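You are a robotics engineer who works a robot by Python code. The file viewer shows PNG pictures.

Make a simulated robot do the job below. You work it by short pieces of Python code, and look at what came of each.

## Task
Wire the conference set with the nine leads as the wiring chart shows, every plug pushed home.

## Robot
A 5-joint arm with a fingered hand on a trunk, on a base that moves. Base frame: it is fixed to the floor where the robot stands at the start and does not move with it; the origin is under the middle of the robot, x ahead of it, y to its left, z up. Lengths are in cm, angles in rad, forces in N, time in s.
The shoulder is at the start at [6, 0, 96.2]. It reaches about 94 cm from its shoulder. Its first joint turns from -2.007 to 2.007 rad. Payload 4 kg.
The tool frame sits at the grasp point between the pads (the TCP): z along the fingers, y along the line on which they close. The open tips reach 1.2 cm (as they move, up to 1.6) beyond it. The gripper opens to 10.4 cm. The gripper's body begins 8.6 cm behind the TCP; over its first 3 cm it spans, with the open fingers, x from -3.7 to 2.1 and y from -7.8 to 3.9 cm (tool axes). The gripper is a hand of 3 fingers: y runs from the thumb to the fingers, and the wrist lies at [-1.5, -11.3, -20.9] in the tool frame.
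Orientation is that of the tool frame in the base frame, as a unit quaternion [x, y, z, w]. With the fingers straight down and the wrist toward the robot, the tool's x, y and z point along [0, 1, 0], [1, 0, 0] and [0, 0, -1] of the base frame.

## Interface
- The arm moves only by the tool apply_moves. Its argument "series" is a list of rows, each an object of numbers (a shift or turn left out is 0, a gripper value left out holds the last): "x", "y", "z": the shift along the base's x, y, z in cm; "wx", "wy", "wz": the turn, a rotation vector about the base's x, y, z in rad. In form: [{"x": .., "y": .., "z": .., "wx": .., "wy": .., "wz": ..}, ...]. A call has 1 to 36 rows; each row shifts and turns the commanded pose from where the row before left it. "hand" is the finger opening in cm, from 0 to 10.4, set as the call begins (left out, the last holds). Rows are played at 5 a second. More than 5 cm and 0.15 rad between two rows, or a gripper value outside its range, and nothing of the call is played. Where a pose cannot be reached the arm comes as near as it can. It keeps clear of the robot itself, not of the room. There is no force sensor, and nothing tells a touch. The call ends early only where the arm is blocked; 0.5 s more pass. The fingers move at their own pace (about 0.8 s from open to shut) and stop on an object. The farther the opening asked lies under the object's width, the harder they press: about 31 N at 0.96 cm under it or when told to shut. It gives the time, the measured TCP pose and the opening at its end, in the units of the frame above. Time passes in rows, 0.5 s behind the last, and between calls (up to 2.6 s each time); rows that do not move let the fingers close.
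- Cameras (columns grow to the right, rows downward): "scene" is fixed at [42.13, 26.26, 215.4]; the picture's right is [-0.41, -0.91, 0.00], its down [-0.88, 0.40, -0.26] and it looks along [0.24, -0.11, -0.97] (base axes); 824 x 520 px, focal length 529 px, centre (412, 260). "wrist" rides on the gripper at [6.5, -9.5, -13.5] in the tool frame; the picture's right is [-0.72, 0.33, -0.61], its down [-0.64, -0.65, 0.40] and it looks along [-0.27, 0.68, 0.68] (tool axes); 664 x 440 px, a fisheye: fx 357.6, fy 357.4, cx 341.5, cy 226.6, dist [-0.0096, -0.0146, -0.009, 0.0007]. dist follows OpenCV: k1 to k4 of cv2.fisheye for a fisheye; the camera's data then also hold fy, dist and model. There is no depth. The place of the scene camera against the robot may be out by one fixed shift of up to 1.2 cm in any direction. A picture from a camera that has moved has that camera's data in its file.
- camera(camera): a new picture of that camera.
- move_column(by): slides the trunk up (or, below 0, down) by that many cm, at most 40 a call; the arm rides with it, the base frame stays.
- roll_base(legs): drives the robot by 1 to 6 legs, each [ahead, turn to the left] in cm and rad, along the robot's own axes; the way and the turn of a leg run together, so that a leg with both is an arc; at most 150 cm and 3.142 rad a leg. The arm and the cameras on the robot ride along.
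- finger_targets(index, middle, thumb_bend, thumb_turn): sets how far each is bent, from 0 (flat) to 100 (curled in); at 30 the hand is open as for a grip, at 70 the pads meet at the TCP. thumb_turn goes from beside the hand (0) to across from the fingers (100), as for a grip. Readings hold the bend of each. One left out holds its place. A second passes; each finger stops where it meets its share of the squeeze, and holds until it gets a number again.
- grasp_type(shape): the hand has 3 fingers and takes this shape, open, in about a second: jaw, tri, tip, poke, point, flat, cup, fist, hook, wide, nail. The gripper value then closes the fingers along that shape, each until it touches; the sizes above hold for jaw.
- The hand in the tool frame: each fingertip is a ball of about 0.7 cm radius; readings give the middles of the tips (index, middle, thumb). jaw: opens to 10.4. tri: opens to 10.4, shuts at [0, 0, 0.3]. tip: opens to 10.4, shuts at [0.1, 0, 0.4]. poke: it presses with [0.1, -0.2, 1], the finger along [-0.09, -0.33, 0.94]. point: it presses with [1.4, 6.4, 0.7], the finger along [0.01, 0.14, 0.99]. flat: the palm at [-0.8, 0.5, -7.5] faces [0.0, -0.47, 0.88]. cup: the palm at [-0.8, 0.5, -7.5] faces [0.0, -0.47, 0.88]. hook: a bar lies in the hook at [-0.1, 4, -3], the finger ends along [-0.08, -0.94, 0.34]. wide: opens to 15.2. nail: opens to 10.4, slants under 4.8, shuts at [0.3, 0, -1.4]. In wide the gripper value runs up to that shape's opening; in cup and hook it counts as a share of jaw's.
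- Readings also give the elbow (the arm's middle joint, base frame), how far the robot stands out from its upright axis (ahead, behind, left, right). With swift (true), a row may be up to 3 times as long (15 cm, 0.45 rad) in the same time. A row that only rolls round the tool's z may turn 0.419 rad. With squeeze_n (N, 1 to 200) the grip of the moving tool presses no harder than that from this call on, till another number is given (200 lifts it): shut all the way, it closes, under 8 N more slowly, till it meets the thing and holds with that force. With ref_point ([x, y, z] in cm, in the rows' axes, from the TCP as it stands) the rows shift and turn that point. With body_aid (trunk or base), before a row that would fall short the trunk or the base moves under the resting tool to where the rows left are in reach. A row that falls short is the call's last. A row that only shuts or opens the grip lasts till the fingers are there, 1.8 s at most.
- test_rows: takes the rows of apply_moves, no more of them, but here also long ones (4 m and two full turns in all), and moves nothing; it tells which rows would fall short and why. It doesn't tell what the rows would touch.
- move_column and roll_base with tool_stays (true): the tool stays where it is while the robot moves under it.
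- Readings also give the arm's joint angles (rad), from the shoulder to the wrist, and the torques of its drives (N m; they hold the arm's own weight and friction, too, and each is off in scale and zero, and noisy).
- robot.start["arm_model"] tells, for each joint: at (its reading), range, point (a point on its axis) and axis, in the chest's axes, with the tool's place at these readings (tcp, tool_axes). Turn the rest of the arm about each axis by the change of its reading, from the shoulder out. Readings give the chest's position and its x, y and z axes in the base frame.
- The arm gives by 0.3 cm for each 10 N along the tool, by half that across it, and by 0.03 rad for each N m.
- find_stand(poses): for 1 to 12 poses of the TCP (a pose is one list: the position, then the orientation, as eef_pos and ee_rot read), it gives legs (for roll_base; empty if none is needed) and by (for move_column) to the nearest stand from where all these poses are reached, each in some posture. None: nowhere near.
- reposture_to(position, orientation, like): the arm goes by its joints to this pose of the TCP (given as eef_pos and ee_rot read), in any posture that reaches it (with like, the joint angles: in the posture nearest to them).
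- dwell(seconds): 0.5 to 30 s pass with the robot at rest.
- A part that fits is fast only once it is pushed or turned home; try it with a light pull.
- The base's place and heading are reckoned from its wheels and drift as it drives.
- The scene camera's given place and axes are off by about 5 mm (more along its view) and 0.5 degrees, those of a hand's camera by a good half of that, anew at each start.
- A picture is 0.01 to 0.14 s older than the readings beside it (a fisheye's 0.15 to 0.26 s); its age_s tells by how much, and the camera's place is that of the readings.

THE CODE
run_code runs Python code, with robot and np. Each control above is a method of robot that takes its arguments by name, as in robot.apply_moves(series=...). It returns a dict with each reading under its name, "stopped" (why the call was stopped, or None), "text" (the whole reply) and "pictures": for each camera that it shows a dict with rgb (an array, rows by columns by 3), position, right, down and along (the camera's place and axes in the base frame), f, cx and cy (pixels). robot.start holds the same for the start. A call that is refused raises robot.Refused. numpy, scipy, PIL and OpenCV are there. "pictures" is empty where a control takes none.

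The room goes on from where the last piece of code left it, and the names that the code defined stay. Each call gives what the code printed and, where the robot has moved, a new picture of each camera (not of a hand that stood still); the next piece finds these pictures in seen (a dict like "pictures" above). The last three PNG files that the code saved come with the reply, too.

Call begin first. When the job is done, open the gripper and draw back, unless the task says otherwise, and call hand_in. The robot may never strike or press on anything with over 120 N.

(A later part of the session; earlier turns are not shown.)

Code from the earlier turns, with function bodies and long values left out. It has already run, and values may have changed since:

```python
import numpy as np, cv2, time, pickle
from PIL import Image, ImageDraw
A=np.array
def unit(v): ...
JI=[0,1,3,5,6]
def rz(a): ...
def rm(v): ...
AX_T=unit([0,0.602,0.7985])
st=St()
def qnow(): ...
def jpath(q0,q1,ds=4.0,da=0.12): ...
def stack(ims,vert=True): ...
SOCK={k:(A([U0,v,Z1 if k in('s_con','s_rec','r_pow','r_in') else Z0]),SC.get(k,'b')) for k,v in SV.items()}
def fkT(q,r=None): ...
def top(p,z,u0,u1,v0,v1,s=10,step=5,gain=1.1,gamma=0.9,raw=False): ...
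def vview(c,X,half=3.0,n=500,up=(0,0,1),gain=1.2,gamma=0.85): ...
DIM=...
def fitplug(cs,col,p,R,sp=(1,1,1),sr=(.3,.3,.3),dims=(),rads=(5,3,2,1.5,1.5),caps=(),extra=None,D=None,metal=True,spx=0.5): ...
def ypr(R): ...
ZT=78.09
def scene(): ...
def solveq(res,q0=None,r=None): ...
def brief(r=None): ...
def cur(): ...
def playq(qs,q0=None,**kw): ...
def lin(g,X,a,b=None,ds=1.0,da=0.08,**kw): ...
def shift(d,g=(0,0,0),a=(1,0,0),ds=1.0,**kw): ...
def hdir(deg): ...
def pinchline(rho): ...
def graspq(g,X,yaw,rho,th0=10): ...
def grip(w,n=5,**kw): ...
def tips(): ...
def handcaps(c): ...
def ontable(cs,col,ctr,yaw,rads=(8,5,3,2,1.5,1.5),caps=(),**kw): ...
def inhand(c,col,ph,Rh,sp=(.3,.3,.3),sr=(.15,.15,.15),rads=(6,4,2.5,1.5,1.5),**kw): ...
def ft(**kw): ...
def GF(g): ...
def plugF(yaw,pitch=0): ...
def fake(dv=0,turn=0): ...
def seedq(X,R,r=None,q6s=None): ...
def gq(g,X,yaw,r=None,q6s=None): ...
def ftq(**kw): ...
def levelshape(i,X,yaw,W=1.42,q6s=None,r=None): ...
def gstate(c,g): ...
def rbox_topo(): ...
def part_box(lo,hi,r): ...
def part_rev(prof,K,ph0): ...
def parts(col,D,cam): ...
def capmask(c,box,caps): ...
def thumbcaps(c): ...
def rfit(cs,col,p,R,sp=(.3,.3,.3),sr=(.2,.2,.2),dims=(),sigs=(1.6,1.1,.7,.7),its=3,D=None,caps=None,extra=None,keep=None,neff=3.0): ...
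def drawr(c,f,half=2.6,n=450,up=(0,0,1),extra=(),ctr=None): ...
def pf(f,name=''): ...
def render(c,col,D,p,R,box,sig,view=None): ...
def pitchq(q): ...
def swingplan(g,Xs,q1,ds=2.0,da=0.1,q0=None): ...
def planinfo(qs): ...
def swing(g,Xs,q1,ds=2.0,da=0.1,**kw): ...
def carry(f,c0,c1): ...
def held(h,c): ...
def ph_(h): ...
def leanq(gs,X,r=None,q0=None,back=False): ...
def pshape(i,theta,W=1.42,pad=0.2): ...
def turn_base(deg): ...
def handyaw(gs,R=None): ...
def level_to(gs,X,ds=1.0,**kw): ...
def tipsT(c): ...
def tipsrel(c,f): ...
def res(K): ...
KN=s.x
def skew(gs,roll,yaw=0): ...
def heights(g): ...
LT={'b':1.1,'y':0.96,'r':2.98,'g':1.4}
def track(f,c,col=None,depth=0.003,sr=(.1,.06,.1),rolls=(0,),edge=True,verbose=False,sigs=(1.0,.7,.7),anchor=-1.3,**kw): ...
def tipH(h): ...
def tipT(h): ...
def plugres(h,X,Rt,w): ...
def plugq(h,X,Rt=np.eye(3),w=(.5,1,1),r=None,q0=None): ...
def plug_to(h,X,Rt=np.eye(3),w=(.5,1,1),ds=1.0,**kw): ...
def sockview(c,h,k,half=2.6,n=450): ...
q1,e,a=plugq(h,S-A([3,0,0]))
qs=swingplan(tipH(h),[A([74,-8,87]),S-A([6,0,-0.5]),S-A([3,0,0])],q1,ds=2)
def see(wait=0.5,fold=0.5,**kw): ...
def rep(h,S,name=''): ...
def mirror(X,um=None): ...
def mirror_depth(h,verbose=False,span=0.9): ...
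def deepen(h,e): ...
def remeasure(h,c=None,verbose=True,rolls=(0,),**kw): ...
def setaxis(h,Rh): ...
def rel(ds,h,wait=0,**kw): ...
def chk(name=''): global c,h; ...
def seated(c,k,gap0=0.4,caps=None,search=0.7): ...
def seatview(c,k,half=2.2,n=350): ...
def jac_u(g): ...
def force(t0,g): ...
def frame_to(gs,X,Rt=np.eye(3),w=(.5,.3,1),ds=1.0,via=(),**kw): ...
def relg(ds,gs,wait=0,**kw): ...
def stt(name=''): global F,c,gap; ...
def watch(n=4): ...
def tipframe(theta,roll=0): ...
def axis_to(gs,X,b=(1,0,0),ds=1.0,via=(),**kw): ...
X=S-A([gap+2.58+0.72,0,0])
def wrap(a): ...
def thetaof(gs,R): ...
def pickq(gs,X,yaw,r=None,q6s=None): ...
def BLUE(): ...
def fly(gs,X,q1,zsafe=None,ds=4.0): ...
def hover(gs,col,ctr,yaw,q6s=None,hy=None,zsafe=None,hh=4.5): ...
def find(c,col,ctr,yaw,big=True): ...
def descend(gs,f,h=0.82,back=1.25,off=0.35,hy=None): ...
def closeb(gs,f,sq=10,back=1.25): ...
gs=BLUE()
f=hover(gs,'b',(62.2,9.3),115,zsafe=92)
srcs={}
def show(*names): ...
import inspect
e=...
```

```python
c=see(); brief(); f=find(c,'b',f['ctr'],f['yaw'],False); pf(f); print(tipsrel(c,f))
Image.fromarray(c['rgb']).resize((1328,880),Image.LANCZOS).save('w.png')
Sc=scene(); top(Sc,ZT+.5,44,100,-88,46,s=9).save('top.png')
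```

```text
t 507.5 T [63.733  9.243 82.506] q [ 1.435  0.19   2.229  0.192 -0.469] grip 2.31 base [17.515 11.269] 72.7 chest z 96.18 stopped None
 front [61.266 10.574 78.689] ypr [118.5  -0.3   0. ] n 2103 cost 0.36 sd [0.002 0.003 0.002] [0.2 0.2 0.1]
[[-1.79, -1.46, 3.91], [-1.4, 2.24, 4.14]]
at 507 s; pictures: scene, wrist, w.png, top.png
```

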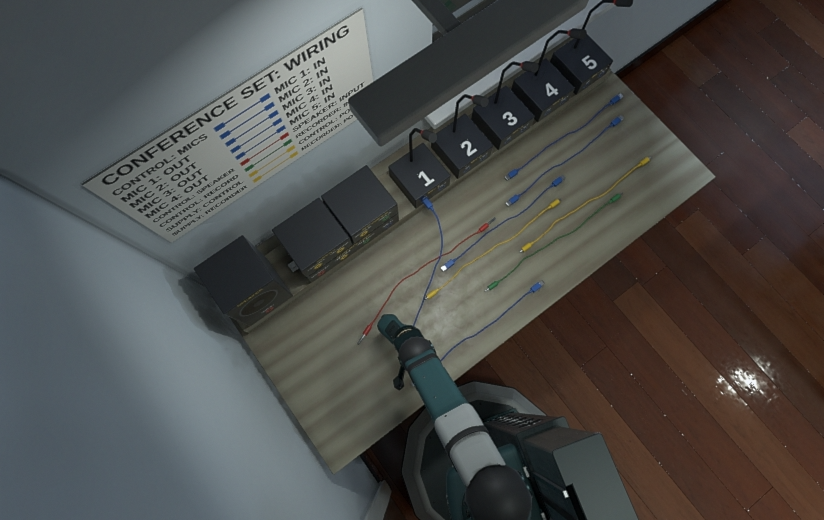

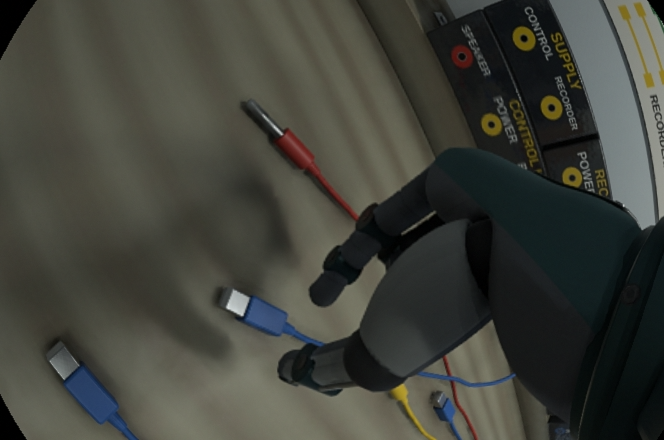

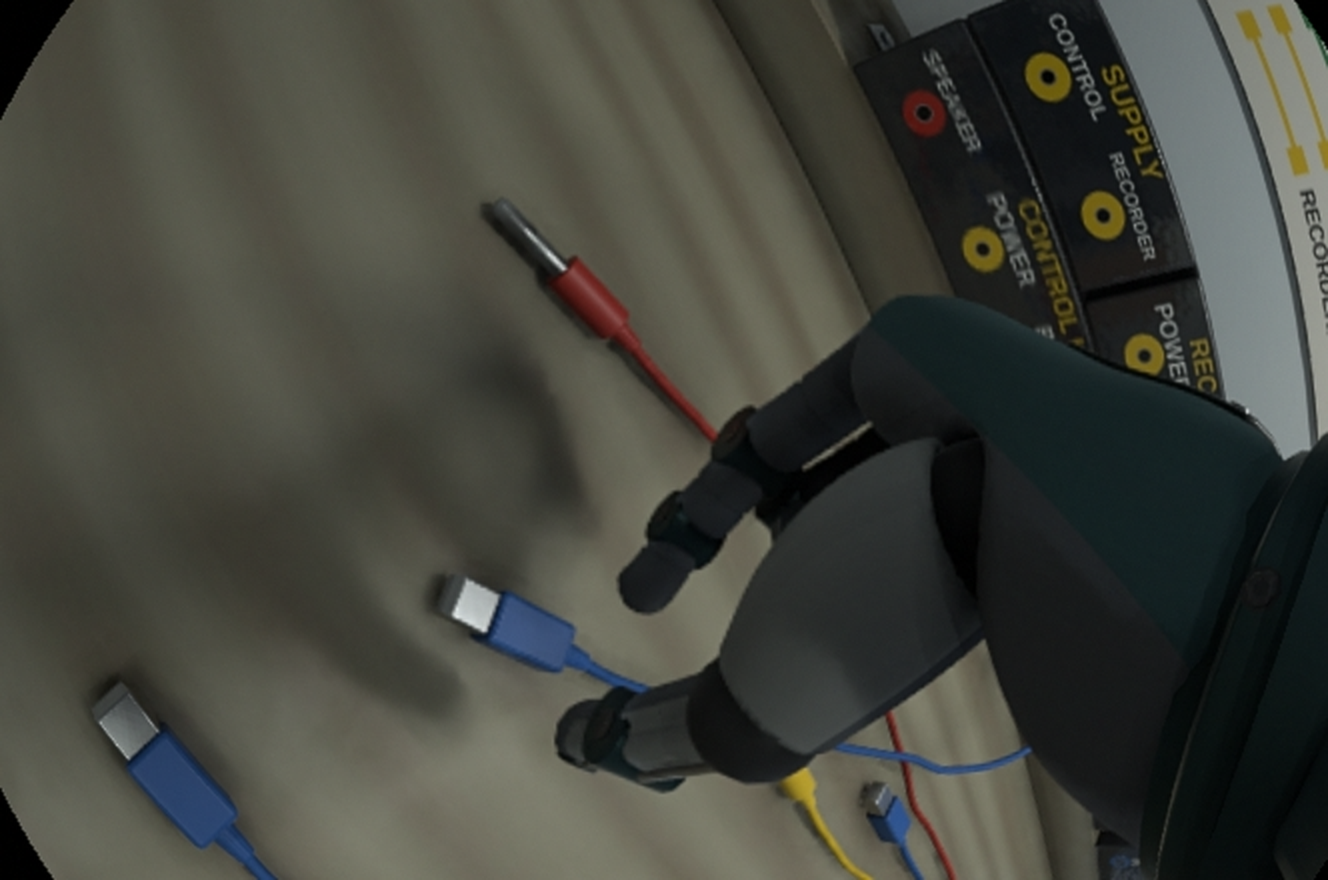

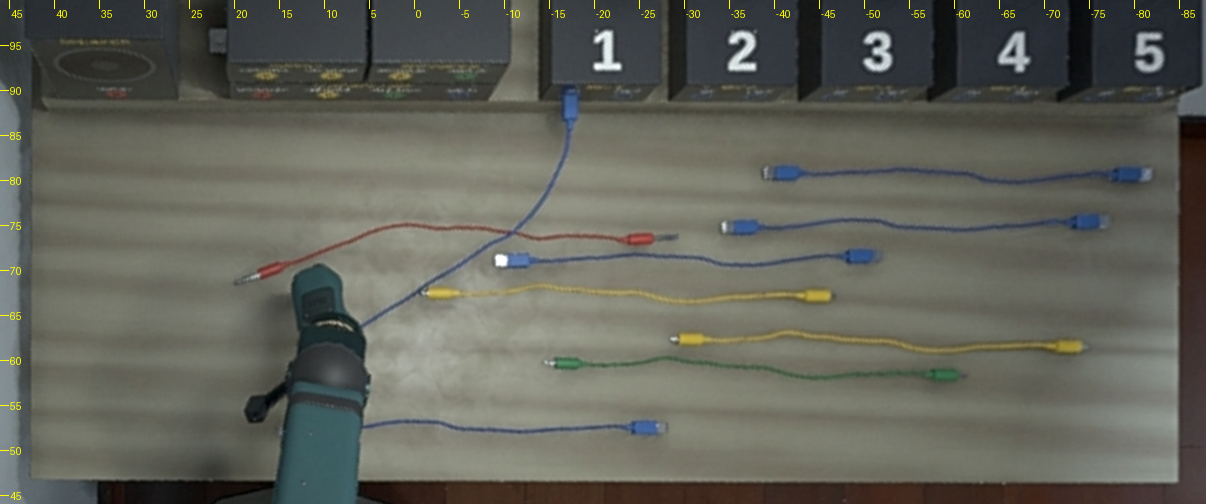

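```python
f=descend(gs,f); c=f['c']; brief(); print(thetaof(gs,c['R']))
stack([drawr(c,f,half=4,n=600),Image.fromarray(c['rgb'])]).save('a.png') if False else drawr(c,f,half=4,n=600).save('a.png')
```

```text
down: yaw 126.1 tips [[-1.41, -1.58, 0.24], [-0.78, 2.05, 0.41]] F [-1.   0.2 -0.5] cost 0.95
t 510.2 T [63.842  9.89  78.784] q [ 1.415  0.269  2.271  0.047 -0.517] grip 2.12 base [17.513 11.206] 72.7 chest z 96.19 stopped None
-20.480697342395807
at 510 s; pictures: scene, wrist, a.png
```

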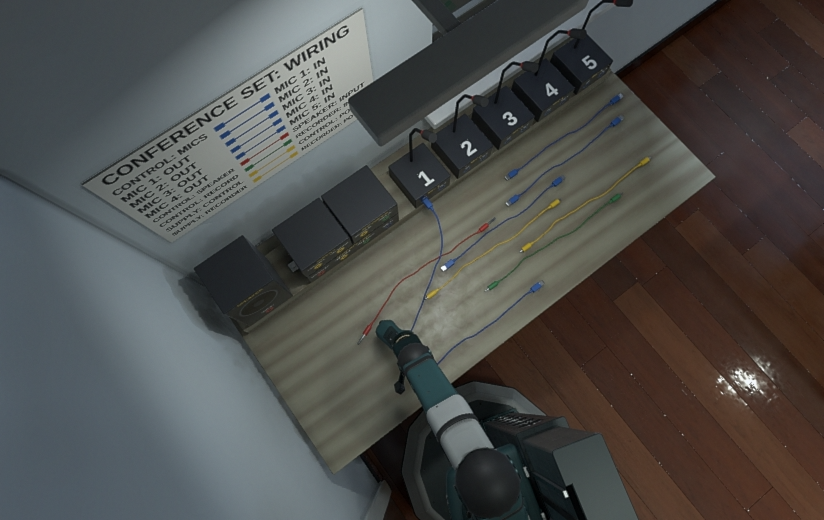

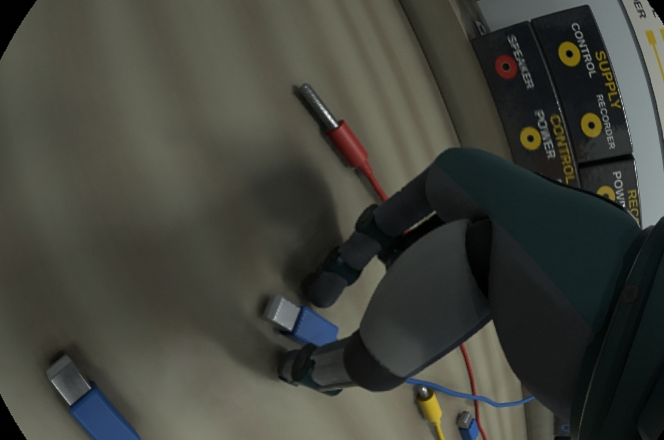

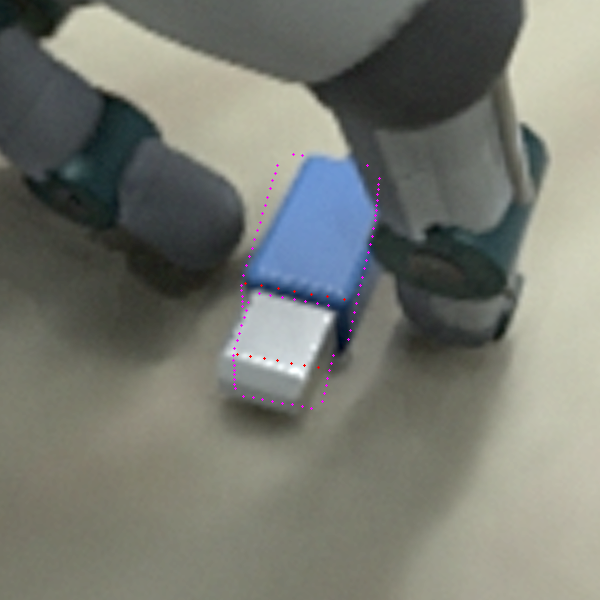

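```python
src='''
def refind(c,f,yaw=None,sy=.1):
    R=rz(np.radians(f['yaw'] if yaw is None else yaw)); p=f['p'].copy(); p[2]=ZT+0.605
    g=rfit([c],f['col'],p,R,sp=(.3,.3,.002),sr=(.004,.004,sy),sigs=(1.6,1.1,.7,.7)); held(g,c)
    g['yaw']=ypr(g['R'])[0]; g['ctr']=g['p']-g['R'][:,0]*1.27; return g
def descend(gs,f,h=0.82,back=1.25,off=0.35,hy=None):
    def tgt(f,z,o):
        X=f['p']-f['R'][:,0]*back-f['R'][:,1]*o; X[2]=ZT+z; return X
    for z,ds in((2.2,1.5),(h,0.5)):
        lin(gs['g'],tgt(f,z,off),gs['y'],hdir((f['yaw'] if hy is None else hy)-90),ds=ds); c=see()
        if z==2.2: t0=tq()
        f=refind(c,f,sy=.05)
    print('down: yaw %.1f'%f['yaw'],'tips',tipsrel(c,f),'F',np.round(force(t0,gs['g']),1),'cost %.2f'%f['med']); return f
def closeb(gs,f,sq=10,back=1.25):
    c=f['c']; T=A(tipsrel(c,f)); d=f['R'][:,1]*(-1.36-T[0,1])+f['R'][:,0]*np.clip(-back-T[:,0].mean(),-.4,.4); d[2]=0
    shift(d,g=gs['g'],a=gs['y'],ds=0.4,squeeze_n=sq); ftq(thumb_bend=64); c=see(0.8)
    h=refind(c,f); ph_(h); return h
'''
open('lib33.py','w').write(src); exec(src)
f0=dict(f); f0['p']=A([61.266,10.574,78.689]); f0['yaw']=118.5
f=refind(c,f0); pf(f); print(tipsrel(c,f)); drawr(c,f,half=3,n=500).save('a.png')
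```

```text
front [61.296 10.573 78.695] ypr [118.8  -0.1  -0.1] n 2507 cost 0.37 sd [0.003 0.003 0.002] [0.2 0.2 0.1]
[[-1.23, -1.75, 0.24], [-1.07, 1.93, 0.37]]
at 510 s; pictures: a.png
```

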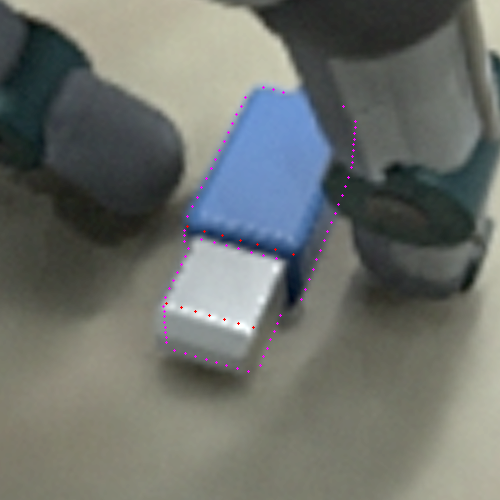

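```python
h=closeb(gs,f,sq=10); c=h['c']; print(st.r['bend'],heights(gs)); drawr(c,h,half=3,n=500).save('a.png')
P,R=cur(); G=P+R@gs['g']; print(G, G[2]-ZT)
X=A([G[0]+1.5,G[1]-1.0,ZT+0.92]); q1,e,yw=leanq(gs,X); print(q1[JI],e,yw); qs=swingplan(gs['g'],[X],q1,ds=1); print(planinfo(qs))
for q in qs[::2]:
    P_,R_=fkT(q); print(np.round([thetaof(gs,R_),np.degrees(np.arcsin((R_@gs['y'])[2])),np.degrees(np.arctan2((R_@gs['y'])[1],(R_@gs['y'])[0]))+90,(P_+R_@KN)[2]-ZT],1))
```

```text
held: tip [ 2.493 -1.859 -0.146] axis [ 0.938 -0.266 -0.221] theta -21.7 side 24.3 ypr [120.9  -0.1   0.1] cost 0.53 I,M,T [[-1.3, -1.1, 0.32], [-1.32, -1.47, 6.08], [-1.35, 1.34, 0.23]]
[74.0, 100.0, 67.0, 100.0] (np.float64(0.9267898093424644), np.float64(0.9839312067910546), np.float64(0.8696484118938742), np.float64(0.0))
[61.913  9.432 79.105] 1.0150899486811653
[ 1.571  0.341  2.546 -0.58   1.35 ] 0.17461358696055385 17.31841575652093
Traceback (most recent call last):
  File "code94", line 3, in <module>
    X=A([G[0]+1.5,G[1]-1.0,ZT+0.92]); q1,e,yw=leanq(gs,X); print(q1[JI],e,yw); qs=swingplan(gs['g'],[X],q1,ds=1); print(planinfo(qs))
                                                                                  ~~~~~~~~~^^^^^^^^^^^^^^^^^^^^^
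RuntimeError: unreachable step 19/19 err 0.13 q [ 1.571  0.34   0.     2.546  0.    -0.575  1.349]
at 513 s; pictures: scene, wrist, a.png
```

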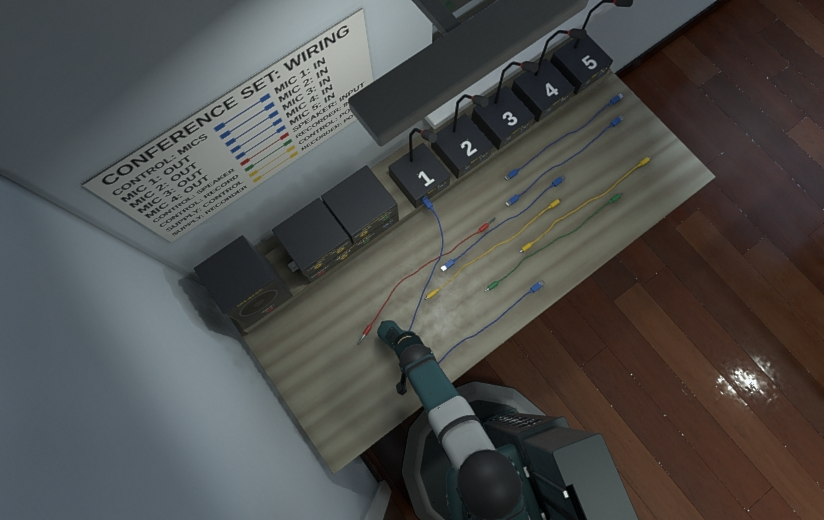

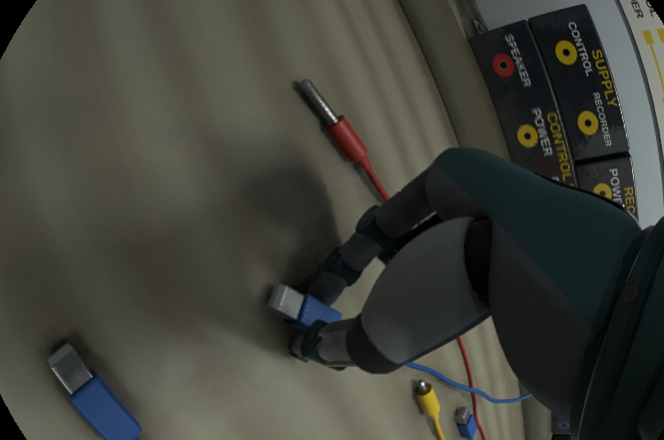

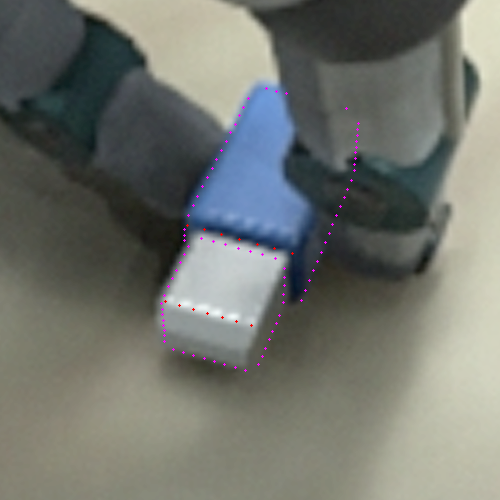

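```python
last=None
for i,cc in enumerate(st.log):
    b=(tuple(cc['r']['bend']),)
    if b!=last: print(i,cc['r']['time_s'],cc['r']['bend'],cc['r']['fingertips'],cc['r']['grip_width'])
    last=b
for rl in (-10,0,10):
    hh=track(h,c,rolls=(rl,),edge=False,depth=0.15,sr=(.2,.1,.1)); ph_(hh); print(hh['p'])
vview(c,G,4,800,(0,0,1),1.4,.75)[0].save('a.png')
```

```text
1.03, 0.49], [-1.06, 0.91, 0.44], [0.05, -1.59, 0.22]] 1.18
32 232.6 [70.0, 70.0, 43.0, 99.0] [[0.68, 0.72, 0.44], [-1.19, 0.79, 0.41], [-0.06, -4.74, 0.33]] 3.98
33 241.3 [78.0, 78.0, 46.0, 99.0] [[0.5, -0.98, -0.99], [-0.96, -0.68, -1.05], [0.02, -4.75, 0.31]] 2.47
37 246.4 [78.0, 79.0, 46.0, 99.0] [[0.5, -0.98, -0.99], [-0.8, -0.91, -1.34], [0.02, -4.75, 0.31]] 2.47
38 248.6 [75.0, 76.0, 53.0, 99.0] [[0.56, -0.37, -0.4], [-0.98, -0.43, -0.82], [-0.03, -4.18, 0.35]] 2.31
39 251.1 [76.0, 75.0, 55.0, 99.0] [[0.61, -0.61, -0.59], [-1.05, -0.29, -0.57], [-0.05, -3.97, 0.27]] 2.05
43 256.6 [76.0, 75.0, 57.0, 100.0] [[0.5, -0.61, -0.44], [-1.02, -0.3, -0.59], [-0.15, -3.12, 0.39]] 1.22
44 258.7 [76.0, 74.0, 58.0, 100.0] [[0.44, -0.5, -0.56], [-0.99, -0.06, -0.28], [-0.32, -2.85, 0.38]] 1.13
45 260.5 [78.0, 77.0, 58.0, 100.0] [[0.44, -0.93, -0.87], [-1.09, -0.63, -0.93], [-0.34, -3.18, 0.33]] 1.23
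46 262.4 [78.0, 78.0, 56.0, 100.0] [[0.52, -0.86, -0.85], [-0.99, -0.81, -1.2], [-0.11, -3.19, 0.41]] 1.23
47 263.9 [78.0, 79.0, 69.0, 100.0] [[0.51, -0.93, -0.94], [-1.05, -0.86, -1.38], [-0.38, -3.09, 0.41]] 1.35
48 265.3 [79.0, 84.0, 56.0, 100.0] [[0.53, -0.94, -1.21], [-0.91, -1.43, -2.49], [-0.21, -3.26, 0.47]] 1.39
51 273.1 [80.0, 84.0, 56.0, 100.0] [[0.4, -1.19, -1.34], [-0.91, -1.43, -2.49], [-0.05, -3.43, 0.49]] 1.46
52 274.1 [78.0, 86.0, 56.0, 100.0] [[0.49, -0.7, -1.0], [-0.88, -1.44, -2.88], [-0.13, -3.18, 0.42]] 1.34
53 275.9 [79.0, 86.0, 43.0, 100.0] [[0.45, -1.04, -1.3], [-0.96, -1.38, -3.18], [-0.01, -4.43, 0.26]] 2.28
54 277.5 [79.0, 86.0, 51.0, 100.0] [[0.51, -1.08, -1.2], [-0.98, -1.43, -2.96], [-0.02, -4.03, 0.3]] 1.8
55 284.2 [76.0, 100.0, 55.0, 100.0] [[0.46, -0.66, -0.61], [-0.98, -0.68, -5.82], [-0.04, -2.98, 0.27]] 1.1
62 295.0 [76.0, 100.0, 51.0, 100.0] [[0.46, -0.66, -0.61], [-0.98, -0.68, -5.82], [-0.26, -3.79, 0.35]] 1.94
63 298.9 [74.0, 100.0, 55.0, 100.0] [[0.56, -0.18, -0.2], [-0.98, -0.68, -5.82], [-0.05, -2.99, 0.25]] 1.34
65 301.1 [74.0, 100.0, 56.0, 100.0] [[0.56, -0.18, -0.2], [-0.98, -0.68, -5.82], [-0.04, -2.99, 0.39]] 1.33
66 302.3 [74.0, 100.0, 55.0, 100.0] [[0.56, -0.18, -0.2], [-0.98, -0.68, -5.82], [-0.05, -3.11, 0.39]] 1.52
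67 306.6 [76.0, 100.0, 57.0, 100.0] [[0.53, -0.67, -0.51], [-0.98, -0.68, -5.82], [0.04, -3.04, 0.15]] 1.05
73 319.3 [75.0, 98.0, 57.0, 100.0] [[0.52, -0.39, -0.44], [-0.91, -0.49, -5.43], [0.04, -3.04, 0.15]] 1.17
76 325.7 [77.0, 97.0, 57.0, 100.0] [[0.52, -0.81, -0.74], [-0.99, -0.54, -5.36], [0.04, -3.04, 0.15]] 0.96
77 326.9 [77.0, 98.0, 57.0, 100.0] [[0.52, -0.81, -0.74], [-0.97, -0.6, -5.41], [0.04, -3.04, 0.15]] 0.96
78 330.9 [77.0, 96.0, 57.0, 100.0] [[0.52, -0.81, -0.74], [-1.02, -0.4, -5.21], [0.04, -3.04, 0.15]] 0.96
79 337.4 [76.0, 96.0, 48.0, 100.0] [[0.47, -0.63, -0.62], [-1.02, -0.4, -5.21], [0.02, -4.17, 0.26]] 2.26
80 339.6 [76.0, 96.0, 48.0, 99.0] [[0.47, -0.63, -0.62], [-1.02, -0.4, -5.21], [0.02, -4.17, 0.26]] 2.26
82 342.9 [76.0, 97.0, 48.0, 99.0] [[0.47, -0.63, -0.62], [-1.14, -0.52, -5.35], [0.02, -4.17, 0.26]] 2.26
83 344.1 [76.0, 96.0, 48.0, 99.0] [[0.47, -0.63, -0.62], [-1.08, -0.42, -5.23], [0.02, -4.17, 0.26]] 2.26
89 351.2 [74.0, 100.0, 50.0, 100.0] [[0.46, -0.2, -0.09], [-0.92, -0.71, -5.81], [0.02, -3.85, 0.29]] 2.31
95 360.1 [74.0, 100.0, 49.0, 100.0] [[0.51, -0.22, -0.22], [-0.92, -0.71, -5.81], [-0.01, -3.96, 0.31]] 2.4
96 362.3 [74.0, 100.0, 60.0, 100.0] [[0.64, -0.14, -0.12], [-0.92, -0.71, -5.81], [-0.2, -2.61, 0.41]] 1.14
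97 363.9 [74.0, 100.0, 59.0, 100.0] [[0.38, -0.17, -0.17], [-0.92, -0.71, -5.81], [0.04, -2.72, 0.3]] 1.14
116 392.4 [73.0, 100.0, 66.0, 100.0] [[0.85, 0.08, -0.05], [-0.92, -0.71, -5.81], [-0.06, -2.12, 0.39]] 0.91
117 393.6 [73.0, 100.0, 65.0, 100.0] [[0.86, 0.11, 0.05], [-0.92, -0.71, -5.81], [-0.12, -2.14, 0.37]] 0.88
118 394.7 [73.0, 100.0, 64.0, 100.0] [[1.01, 0.15, -0.1], [-0.92, -0.71, -5.81], [-0.12, -2.14, 0.37]] 0.89
119 395.9 [73.0, 100.0, 63.0, 100.0] [[1.01, 0.15, -0.1], [-0.92, -0.71, -5.81], [-0.14, -1.95, 0.41]] 0.89
120 397.8 [74.0, 100.0, 49.0, 100.0] [[0.6, -0.31, -0.09], [-0.92, -0.71, -5.81], [-0.06, -4.13, 0.34]] 2.38
121 399.5 [74.0, 100.0, 55.0, 100.0] [[0.55, -0.13, -0.26], [-0.92, -0.71, -5.81], [0.04, -3.75, 0.28]] 2.1
124 404.4 [74.0, 100.0, 62.0, 100.0] [[0.47, -0.2, -0.2], [-0.92, -0.71, -5.81], [0.02, -2.23, 0.34]] 0.56
127 408.2 [74.0, 100.0, 59.0, 100.0] [[0.5, -0.27, -0.15], [-0.92, -0.71, -5.81], [-0.24, -2.27, 0.25]] 0.81
128 409.4 [74.0, 100.0, 58.0, 100.0] [[0.55, -0.24, -0.26], [-0.92, -0.71, -5.81], [-0.36, -2.42, 0.2]] 0.83
131 414.6 [74.0, 100.0, 51.0, 100.0] [[0.58, -0.2, -0.15], [-0.92, -0.71, -5.81], [0.0, -3.69, 0.39]] 1.99
132 416.9 [74.0, 100.0, 57.0, 100.0] [[0.51, -0.33, -0.16], [-0.92, -0.71, -5.81], [0.04, -2.5, 0.35]] 0.86
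133 418.4 [74.0, 100.0, 68.0, 100.0] [[0.42, -0.44, -0.25], [-0.92, -0.71, -5.81], [0.02, -2.3, 0.5]] 0.62
134 419.9 [74.0, 100.0, 63.0, 100.0] [[0.54, -0.36, -0.1], [-0.92, -0.71, -5.81], [-0.03, -2.23, 0.34]] 0.54
135 421.6 [75.0, 100.0, 70.0, 98.0] [[0.49, -0.58, -0.32], [-0.92, -0.71, -5.81], [0.37, -2.52, 0.38]] 0.64
136 422.6 [75.0, 100.0, 70.0, 99.0] [[0.49, -0.58, -0.32], [-0.92, -0.71, -5.81], [0.28, -2.61, 0.49]] 0.65
139 427.6 [74.0, 100.0, 55.0, 100.0] [[0.49, -0.18, -0.27], [-0.92, -0.71, -5.81], [0.07, -3.65, 0.28]] 2.03
140 430.0 [75.0, 100.0, 55.0, 100.0] [[0.48, -0.44, -0.47], [-0.92, -0.71, -5.81], [0.07, -3.65, 0.28]] 1.85
142 434.9 [74.0, 100.0, 60.0, 100.0] [[0.54, -0.06, -0.31], [-0.92, -0.71, -5.81], [0.17, -2.59, 0.36]] 1.14
143 437.3 [75.0, 100.0, 58.0, 100.0] [[0.53, -0.47, -0.39], [-0.92, -0.71, -5.81], [0.08, -2.8, 0.36]] 0.97
144 439.5 [76.0, 100.0, 58.0, 100.0] [[0.51, -0.54, -0.4], [-0.92, -0.71, -5.81], [0.23, -2.71, 0.39]] 0.84
145 441.1 [75.0, 100.0, 58.0, 100.0] [[0.55, -0.64, -0.38], [-0.92, -0.71, -5.81], [0.05, -2.77, 0.41]] 0.79
146 442.3 [74.0, 100.0, 58.0, 100.0] [[0.56, 0.08, -0.3], [-0.92, -0.71, -5.81], [-0.3, -2.17, 0.28]] 1.04
147 443.5 [75.0, 100.0, 57.0, 100.0] [[0.58, -0.51, -0.24], [-0.92, -0.71, -5.81], [0.18, -2.6, 0.39]] 0.8
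152 449.3 [75.0, 100.0, 55.0, 100.0] [[0.45, -0.35, -0.29], [-0.92, -0.71, -5.81], [-0.05, -3.38, 0.29]] 1.66
154 452.6 [74.0, 100.0, 59.0, 100.0] [[0.51, -0.3, -0.33], [-0.92, -0.71, -5.81], [-0.09, -2.5, 0.36]] 0.98
158 456.2 [75.0, 100.0, 59.0, 100.0] [[0.45, -0.26, -0.31], [-0.92, -0.71, -5.81], [-0.09, -2.56, 0.44]] 0.94
160 458.4 [75.0, 100.0, 58.0, 100.0] [[0.54, -0.32, -0.43], [-0.92, -0.71, -5.81], [-0.08, -2.57, 0.22]] 0.93
161 459.6 [74.0, 100.0, 59.0, 100.0] [[0.31, -0.16, -0.21], [-0.92, -0.71, -5.81], [-0.07, -2.5, 0.34]] 0.86
162 465.9 [60.0, 93.0, 60.0, 100.0] [[0.05, 1.93, 0.5], [-0.93, -0.39, -4.69], [0.01, -1.99, 0.29]] 2.35
166 472.0 [70.0, 98.0, 70.0, 100.0] [[0.22, 0.21, 0.4], [-0.89, -0.41, -5.41], [-0.09, -0.67, 0.31]] 0.01
167 473.0 [70.0, 96.0, 70.0, 100.0] [[0.22, 0.21, 0.4], [-0.96, -0.46, -5.24], [-0.03, -0.55, 0.22]] 0.01
183 489.8 [70.0, 98.0, 70.0, 100.0] [[0.17, 0.09, 0.25], [-0.88, -0.32, -5.37], [-0.21, -0.55, 0.27]] 0.01
184 491.8 [71.0, 98.0, 70.0, 100.0] [[0.32, 0.01, 0.36], [-0.91, -0.45, -5.5], [-0.7, 0.0, 0.08]] 0.01
185 507.0 [74.0, 100.0, 51.0, 100.0] [[0.51, -0.24, -0.18], [-0.99, -0.7, -5.73], [-0.06, -3.89, 0.31]] 2.31
189 513.3 [74.0, 100.0, 67.0, 100.0] [[0.48, -0.24, -0.16], [-0.99, -0.7, -5.73], [-0.09, -2.54, 0.43]] 1.04
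  held: tip [ 2.338 -1.534  0.235] axis [ 0.923 -0.296 -0.247] theta -22.5 side 11.8 ypr [122.4   1.8 -12.9] cost 0.76 I,M,T [[-0.98, -1.0, 0.54], [-0.83, -2.65, 6.08], [-0.97, 1.4, 1.01]]
[61.873 10.425 78.293]
  held: tip [ 2.491 -1.868 -0.16 ] axis [ 0.948 -0.256 -0.19 ] theta -19.8 side 25.8 ypr [120.6  -2.    1.6] cost 0.51 I,M,T [[-1.3, -1.11, 0.25], [-1.52, -1.33, 6.02], [-1.37, 1.32, 0.1]]
[61.506 10.577 78.744]
  held: tip [ 2.49  -1.89  -0.188] axis [ 0.944 -0.26  -0.203] theta -20.8 side 26.5 ypr [120.7  -1.2   2.4] cost 0.50 I,M,T [[-1.31, -1.12, 0.27], [-1.45, -1.25, 6.05], [-1.37, 1.32, 0.09]]
[61.49  10.58  78.761]
at 513 s; pictures: a.png
```

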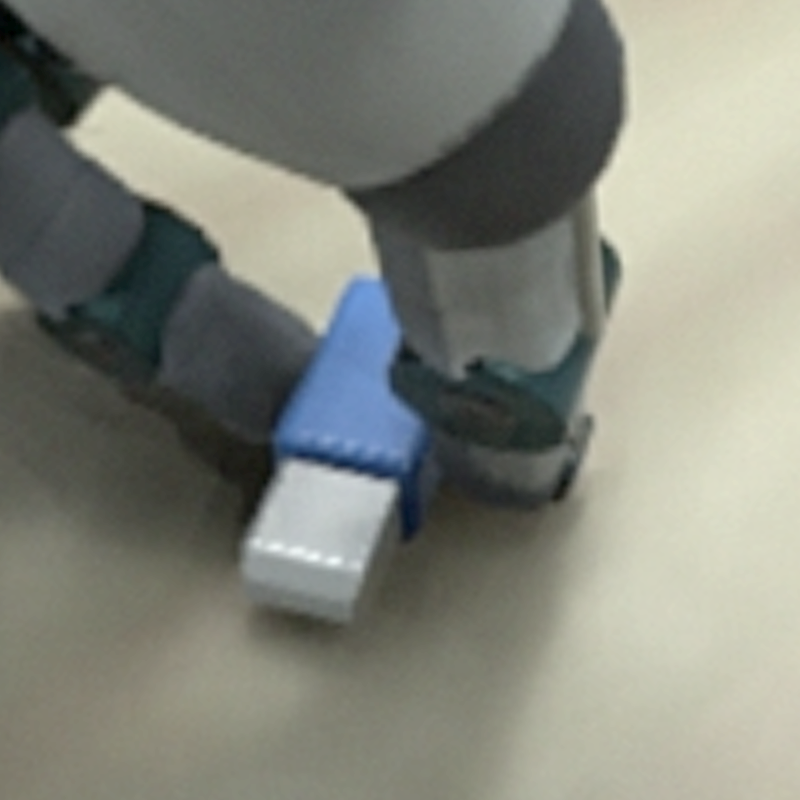

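```python
X=A([65.5,8.5,ZT+0.95]); q1,e,yw=leanq(gs,X); print(q1[JI],e,yw); qs=swingplan(gs['g'],[X],q1,ds=1); print(planinfo(qs))
for q in qs[::2]:
    P_,R_=fkT(q); print(np.round([thetaof(gs,R_),np.degrees(np.arcsin((R_@gs['y'])[2])),np.degrees(np.arctan2((R_@gs['y'])[1],(R_@gs['y'])[0]))+90,(P_+R_@KN)[2]-ZT],1),np.round(P_+R_@KN-(P_+R_@gs['g']),1))
print((KN-gs['g'])@GF(gs))
```

```text
[ 1.557  0.369  2.49  -0.558  1.352] 3.961725258960769e-07 18.04127978802708
rows 19 zmin 76.1 umax 69.0 vmax 19.6
[-19.2   2.5 113.4   3.5] [4.3 0.5 2.6]
[-14.9   6.9 102.2   3.7] [ 4.1 -0.6  2.8]
[-9.1 10.5 90.8  3.8] [ 3.8 -1.6  2.8]
[-1.7 13.1 79.1  3.7] [ 3.2 -2.6  2.8]
[ 6.9 14.4 67.5  3.6] [ 2.5 -3.4  2.6]
[16.  14.3 56.1  3.3] [ 1.8 -4.   2.3]
[24.5 12.8 45.2  2.8] [ 1.  -4.5  1.9]
[31.9  9.8 35.1  2.3] [ 0.2 -4.8  1.4]
[37.9  5.5 26.   1.6] [-0.6 -4.9  0.7]
[42.7  0.  18.1  0.9] [-1.3 -4.8  0. ]
[-2.706  4.192 -0.023]
at 513 s; pictures: none, as the robot has not moved
```

```python
src='''
def pivotplan(gs,X1,th1,dth=3.5,h0=None,tilt=0):
    """lean the hand to th1 about a level pinch line while the grip point goes to X1"""
    q=qnow(); P,R=cur(); Pf,Rf=fkT(q); g=gs['g']; X0=P+R@g; dP=X0-(Pf+Rf@g); th0=thetaof(gs,Rf); y0=(Rf@gs['y'])[2]
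    n=int(max(2,np.ceil(abs(th1-th0)/dth),np.ceil(np.linalg.norm(X1-X0)/1.5))); qs=[]
    for k in range(1,n+1):
        s=k/n; X=X0+(X1-X0)*s; th=th0+(th1-th0)*s; yz=y0+(np.sin(np.radians(tilt))-y0)*min(1,3*s)
        qn,e=solveq(lambda x,P,Q:np.r_[P+dP+Q@g-X,20*((Q@gs['y'])[2]-yz),.35*(thetaof(gs,Q)-th)],q)
        if e>0.05: raise RuntimeError('pivot unreachable %d/%d %.2f %s'%(k,n,e,qn))
        qs+=jpath(q,qn,4.0,0.13); q=qn
    return qs
def pinfo(gs,qs,step=3):
    for q in qs[::step]+[qs[-1]]:
        P_,R_=fkT(q); y=R_@gs['y']; print('  th %.1f tilt %.1f yaw %.1f knuckle z %.2f'%(thetaof(gs,R_),np.degrees(np.arcsin(y[2])),np.degrees(np.arctan2(y[1],y[0]))+90,(P_+R_@KN)[2]-ZT),q[JI])
'''
open('lib34.py','w').write(src); exec(src)
qs=pivotplan(gs,X,42.7); pinfo(gs,qs); print(len(qs))
t0=tq(); playq(qs); c=see()
P,R=c['P'],c['R']; G=P+R@gs['g']; yw=handyaw(gs,R); print(G,yw,force(t0,gs['g']))
f0=dict(h); f0['p']=G+hdir(yw)*1.3; f0['yaw']=yw
h=refind(c,f0,sy=.15); ph_(h); print(st.r['bend'])
hh=track(h,c,rolls=(0,5),edge=False,depth=0.1); ph_(hh); print(hh['p'])
drawr(c,hh,half=3,n=500).save('a.png')
```

```text
th -17.5 tilt 0.1 yaw 113.7 knuckle z 3.33 [ 1.432  0.275  2.251  0.091 -0.433]
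  th -9.1 tilt 0.1 yaw 97.7 knuckle z 3.10 [ 1.466  0.306  2.188  0.187 -0.154]
  th -4.1 tilt 0.0 yaw 86.4 knuckle z 2.94 [1.488 0.317 2.171 0.215 0.04 ]
  th 0.9 tilt 0.1 yaw 74.5 knuckle z 2.76 [1.509 0.319 2.176 0.212 0.246]
  th 5.9 tilt 0.0 yaw 62.9 knuckle z 2.58 [1.527 0.314 2.198 0.185 0.451]
  th 12.6 tilt 0.0 yaw 49.2 knuckle z 2.31 [1.544 0.302 2.248 0.108 0.697]
  th 22.6 tilt -0.0 yaw 34.1 knuckle z 1.87 [ 1.555  0.293  2.339 -0.068  0.99 ]
  th 32.7 tilt 0.0 yaw 24.3 knuckle z 1.41 [ 1.558  0.312  2.424 -0.296  1.199]
  th 42.7 tilt 0.0 yaw 18.1 knuckle z 0.93 [ 1.556  0.37   2.49  -0.559  1.351]
  th 42.7 tilt 0.0 yaw 18.1 knuckle z 0.93 [ 1.556  0.37   2.49  -0.559  1.351]
25
[65.538  8.78  79.203] 18.068120784231446 [-1.933  0.618 -0.114]
  held: tip [ 1.367 -1.543  2.086] axis [ 0.608 -0.174  0.774] theta 37.5 side 32.4 ypr [30.   0.4 -0.1] cost 0.71 I,M,T [[-1.48, -1.07, 0.47], [-6.61, -0.36, 2.99], [-1.0, 1.44, 0.22]]
[74.0, 100.0, 59.0, 100.0]
  held: tip [ 1.485 -1.664  1.946] axis [ 0.669 -0.243  0.702] theta 29.0 side 31.2 ypr [32.5  6.7 -3.1] cost 0.63 I,M,T [[-1.47, -1.06, 0.48], [-6.26, -0.3, 3.59], [-0.92, 1.44, 0.3]]
[66.763  9.174 78.791]
at 520 s; pictures: scene, wrist, a.png
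```

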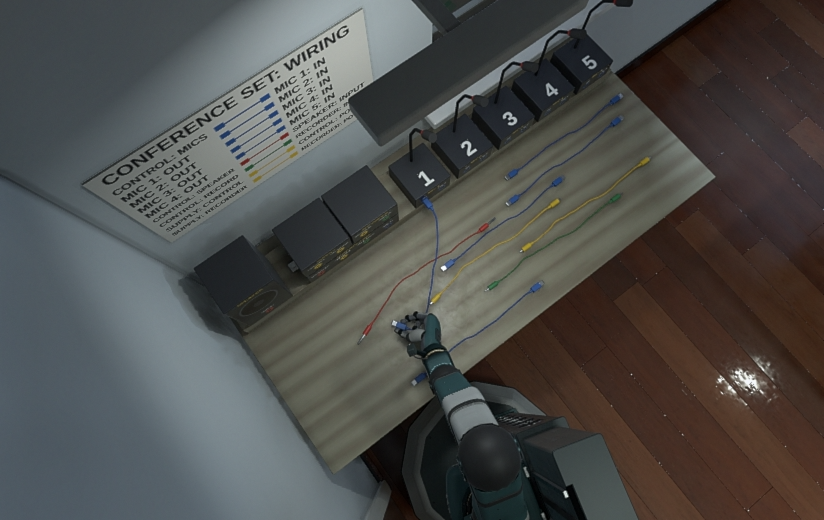

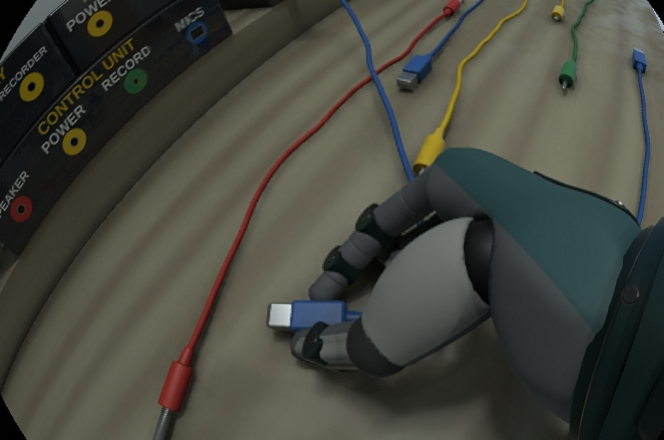

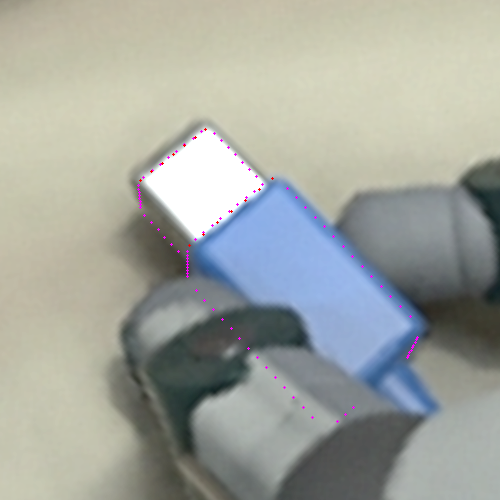

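```python
t0=tq(); shift([0,0,-0.18],g=gs['g'],a=gs['z'],ds=0.1); c=see(); print(force(t0,gs['g']))
hh=track(hh,c,rolls=(0,5),edge=False,depth=0.1); ph_(hh); ims=[drawr(c,hh,half=3,n=450)]
shift([0,0,5],g=gs['g'],a=gs['z'],ds=1.0); c=see(); hh=track(hh,c,rolls=(0,5),edge=False); ph_(hh); ims.append(drawr(c,hh,half=3,n=450))
k='c_mic'; S=SOCK[k][0]
X=A([79,S[1]+1,S[2]]); q1,e,yw=leanq(gs,X); print(q1[JI],e,yw)
swing(gs['g'],[A([70,3,S[2]]),X],q1,ds=1.5); c=see(); hh=track(hh,c,rolls=(0,5)); ph_(hh); rep(hh,S); ims.append(drawr(c,hh,half=3,n=450))
stack(ims).save('a.png')
```

```text
[-1.11   4.934 -0.37 ]
  held: tip [ 1.546 -1.7    1.991] axis [ 0.674 -0.248  0.696] theta 28.7 side 32.1 ypr [32.6  7.3 -2.2] cost 0.52 I,M,T [[-1.41, -1.08, 0.54], [-6.31, -0.23, 3.64], [-0.97, 1.44, 0.34]]
  held: tip [ 1.214 -1.352  2.509] axis [ 0.495 -0.042  0.868] theta 56.9 side 37.1 ypr [ 25.2 -10.1  12.7] cost 0.83 I,M,T [[-1.58, -1.05, 0.75], [-7.25, -0.45, 2.14], [-1.18, 1.59, 0.34]]
[ 1.675  0.493  1.94  -0.133  1.352] 2.3092638912203256e-14 11.28894493544998
  held: tip [ 1.825 -1.116  2.194] axis [0.7   0.046 0.713] theta 40.8 side 24.1 ypr [9.5 2.8 0.6] cost 0.55 I,M,T [[-1.4, -1.15, 0.51], [-6.58, -1.67, 3.22], [-1.39, 1.55, 0.58]]
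 tip-socket [-5.6   1.23 -0.4 ] ypr [9.5 2.8 0.6] tipH [ 1.92 -1.11  2.29] cost 0.55 tq [  0.75 -11.1   -4.65  -1.25] rings 6
at 531 s; pictures: scene, wrist, a.png
```

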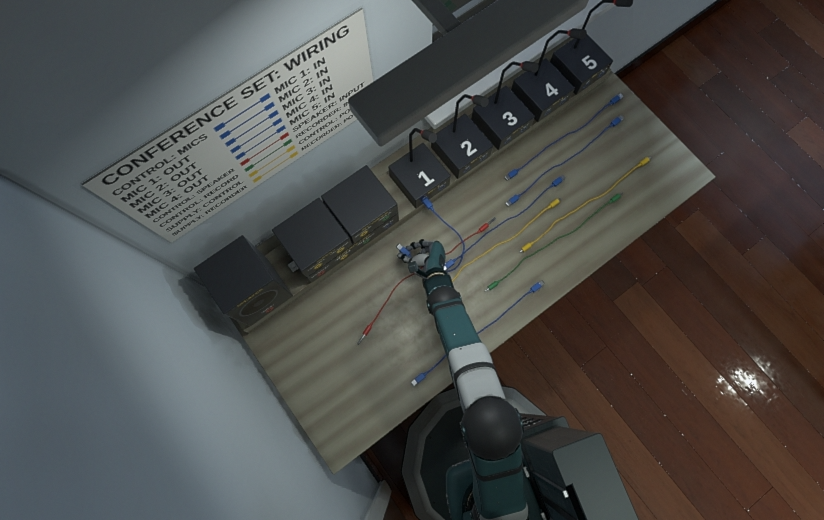

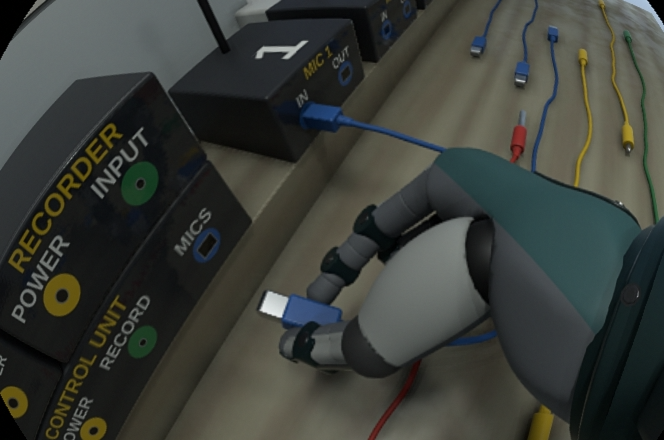

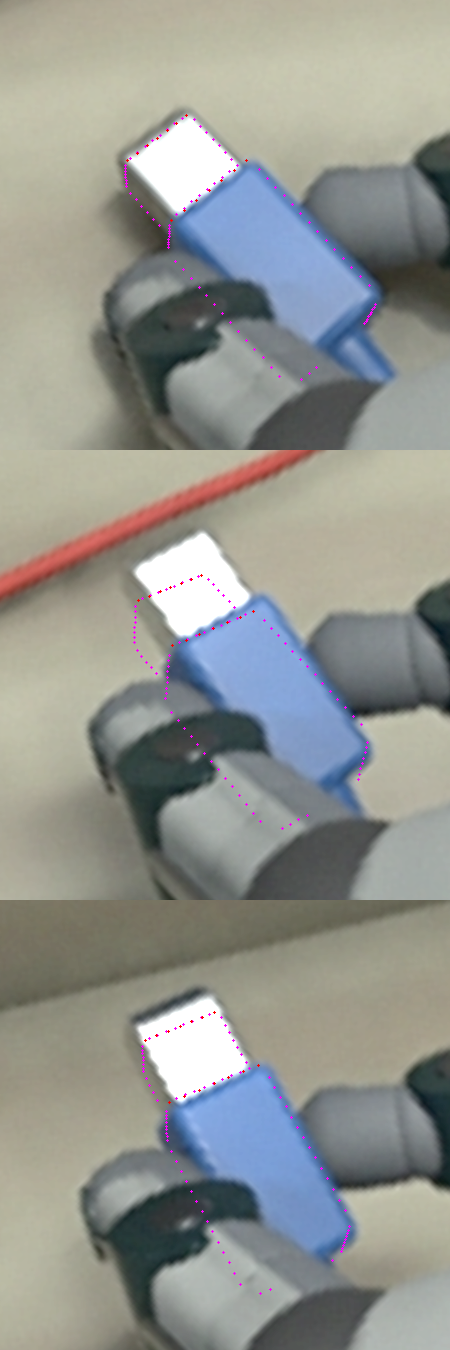

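```python
import time
def multi(h,c,pits=(0,10,20,30),rolls=(-8,0,8),depth=0.02,anchor=-1.3,show=True,sr=(.15,.15,.1)):
    p,R=carry(h,h['c'],c); a0=p+R[:,0]*anchor; w=unit(a0-c['position']); d0=(a0-c['position'])@w
    ex=lambda p_,R_:[((p_+R_[:,0]*anchor-c['position'])@w-d0)/depth]; hs=[]
    for a in pits:
        for b in rolls:
            R1=R@rm([0,-np.radians(a),0])@rm([np.radians(b),0,0]); p1=a0-R1[:,0]*anchor
            try:
                e=fitplug([c],h['col'],p1,R1,sp=(.4,.4,.4),sr=(.002,.002,.12),caps=handcaps(c),rads=(6,4,2.5,1.5),extra=ex)
                hs.append(held(rfit([c],h['col'],e['p'],e['R'],sr=sr,sigs=(1.0,.7,.7),extra=ex),c))
                if show: print(a,b,end=''); ph_(hs[-1])
            except Exception as e: print(e)
    return sorted(hs,key=lambda h:h['med'])
t=time.time(); hs=multi(hh,c); print(time.time()-t)
stack([drawr(c,x,half=2.6,n=450) for x in hs[:2]]).save('a.png')
```

```text
0 -8  held: tip [ 1.83  -0.946  2.181] axis [0.691 0.083 0.718] theta 39.8 side 13.2 ypr [  7.7   1.7 -12.2] cost 0.77 I,M,T [[-1.38, -1.15, 0.24], [-6.59, -2.4, 2.64], [-1.46, 1.47, 0.91]]
0 0  held: tip [ 2.223 -1.485  1.727] axis [ 0.859 -0.109  0.5  ] theta 22.3 side 28.3 ypr [14.1 20.   1.7] cost 0.61 I,M,T [[-1.38, -1.13, 0.57], [-5.55, -1.14, 4.7], [-1.13, 1.55, 0.52]]
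0 8  held: tip [ 2.234 -1.495  1.717] axis [ 0.863 -0.113  0.492] theta 22.1 side 30.2 ypr [14.3 20.5  3.7] cost 0.61 I,M,T [[-1.38, -1.11, 0.62], [-5.52, -0.96, 4.78], [-1.13, 1.57, 0.47]]
10 -8  held: tip [ 2.364 -1.5    1.528] axis [ 0.901 -0.125  0.416] theta 16.1 side 22.4 ypr [13.7 25.4 -4.2] cost 0.69 I,M,T [[-1.36, -1.16, 0.44], [-5.12, -1.65, 4.92], [-1.13, 1.53, 0.65]]
10 0  held: tip [ 2.324 -1.581  1.584] axis [ 0.889 -0.146  0.435] theta 17.2 side 28.7 ypr [15.3 24.4  1.2] cost 0.59 I,M,T [[-1.39, -1.14, 0.57], [-5.23, -1.05, 5.0], [-1.1, 1.55, 0.49]]
10 8  held: tip [ 2.33  -1.596  1.583] axis [ 0.89  -0.151  0.43 ] theta 17.3 side 31.8 ypr [15.6 24.8  4.3] cost 0.58 I,M,T [[-1.4, -1.11, 0.64], [-5.22, -0.76, 5.08], [-1.09, 1.57, 0.41]]
20 -8  held: tip [ 2.398 -1.617  1.476] axis [ 0.909 -0.155  0.387] theta 14.3 side 29.1 ypr [15.1 27.5  1.7] cost 0.62 I,M,T [[-1.39, -1.14, 0.57], [-4.99, -1.03, 5.2], [-1.1, 1.54, 0.46]]
20 0  held: tip [ 2.358 -1.613  1.533] axis [ 0.898 -0.155  0.412] theta 15.6 side 28.7 ypr [15.6 25.9  1.1] cost 0.58 I,M,T [[-1.4, -1.14, 0.57], [-5.12, -1.05, 5.1], [-1.09, 1.54, 0.48]]
20 8  held: tip [ 2.354 -1.627  1.536] axis [ 0.895 -0.156  0.418] theta 16.5 side 32.3 ypr [15.7 25.6  4.7] cost 0.58 I,M,T [[-1.4, -1.12, 0.63], [-5.15, -0.72, 5.12], [-1.09, 1.55, 0.37]]
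30 -8  held: tip [ 2.389 -1.633  1.488] axis [ 0.906 -0.158  0.392] theta 14.6 side 30.1 ypr [15.4 27.2  2.6] cost 0.58 I,M,T [[-1.4, -1.14, 0.59], [-5.02, -0.93, 5.2], [-1.1, 1.54, 0.44]]
30 0  held: tip [ 2.483 -1.505  1.366] axis [ 0.93  -0.155  0.333] theta 10.2 side 12.3 ypr [ 14.3  30.7 -14.8] cost 0.89 I,M,T [[-1.37, -1.16, 0.28], [-4.7, -2.5, 4.91], [-1.11, 1.45, 0.94]]
30 8  held: tip [ 2.5   -1.413  1.326] axis [ 0.943 -0.093  0.319] theta 12.9 side 27.2 ypr [ 9.9 30.8  3.3] cost 1.05 I,M,T [[-1.28, -1.09, 0.57], [-4.59, -1.32, 5.41], [-1.21, 1.6, 0.49]]
13.50394582748413
at 531 s; pictures: a.png
```

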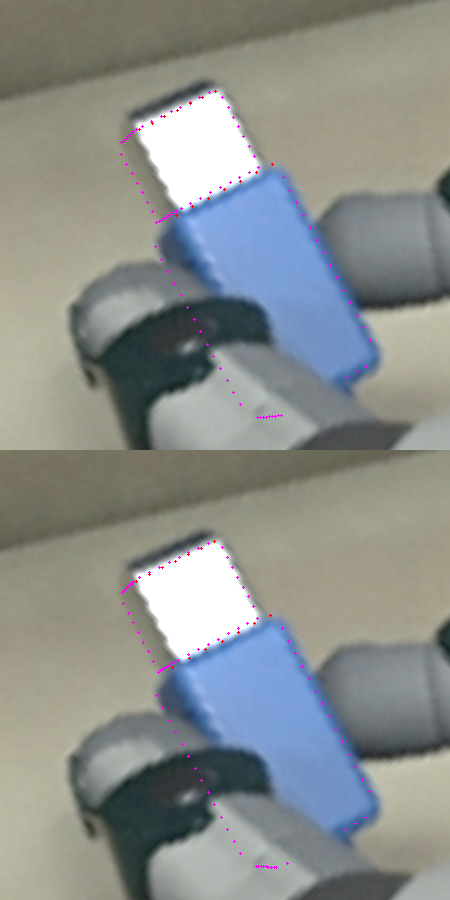

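```python
def crop(c,x0=240,y0=270,w=140,h=100,s=4): return Image.fromarray(c['rgb'][y0:y0+h,x0:x0+w]).resize((w*s,h*s),Image.BICUBIC)
def grid(ims,n=3):
    w=max(i.size[0] for i in ims); h=max(i.size[1] for i in ims); G=Image.new('RGB',(w*n,h*((len(ims)+n-1)//n)))
    for j,i in enumerate(ims): G.paste(i,((j%n)*w,(j//n)*h))
    return G
print(len(st.log))
grid([crop(st.log[i]) for i in (100,104,108,-4,-2,-1)]).save('a.png')
```

```text
194
at 531 s; pictures: a.png
```

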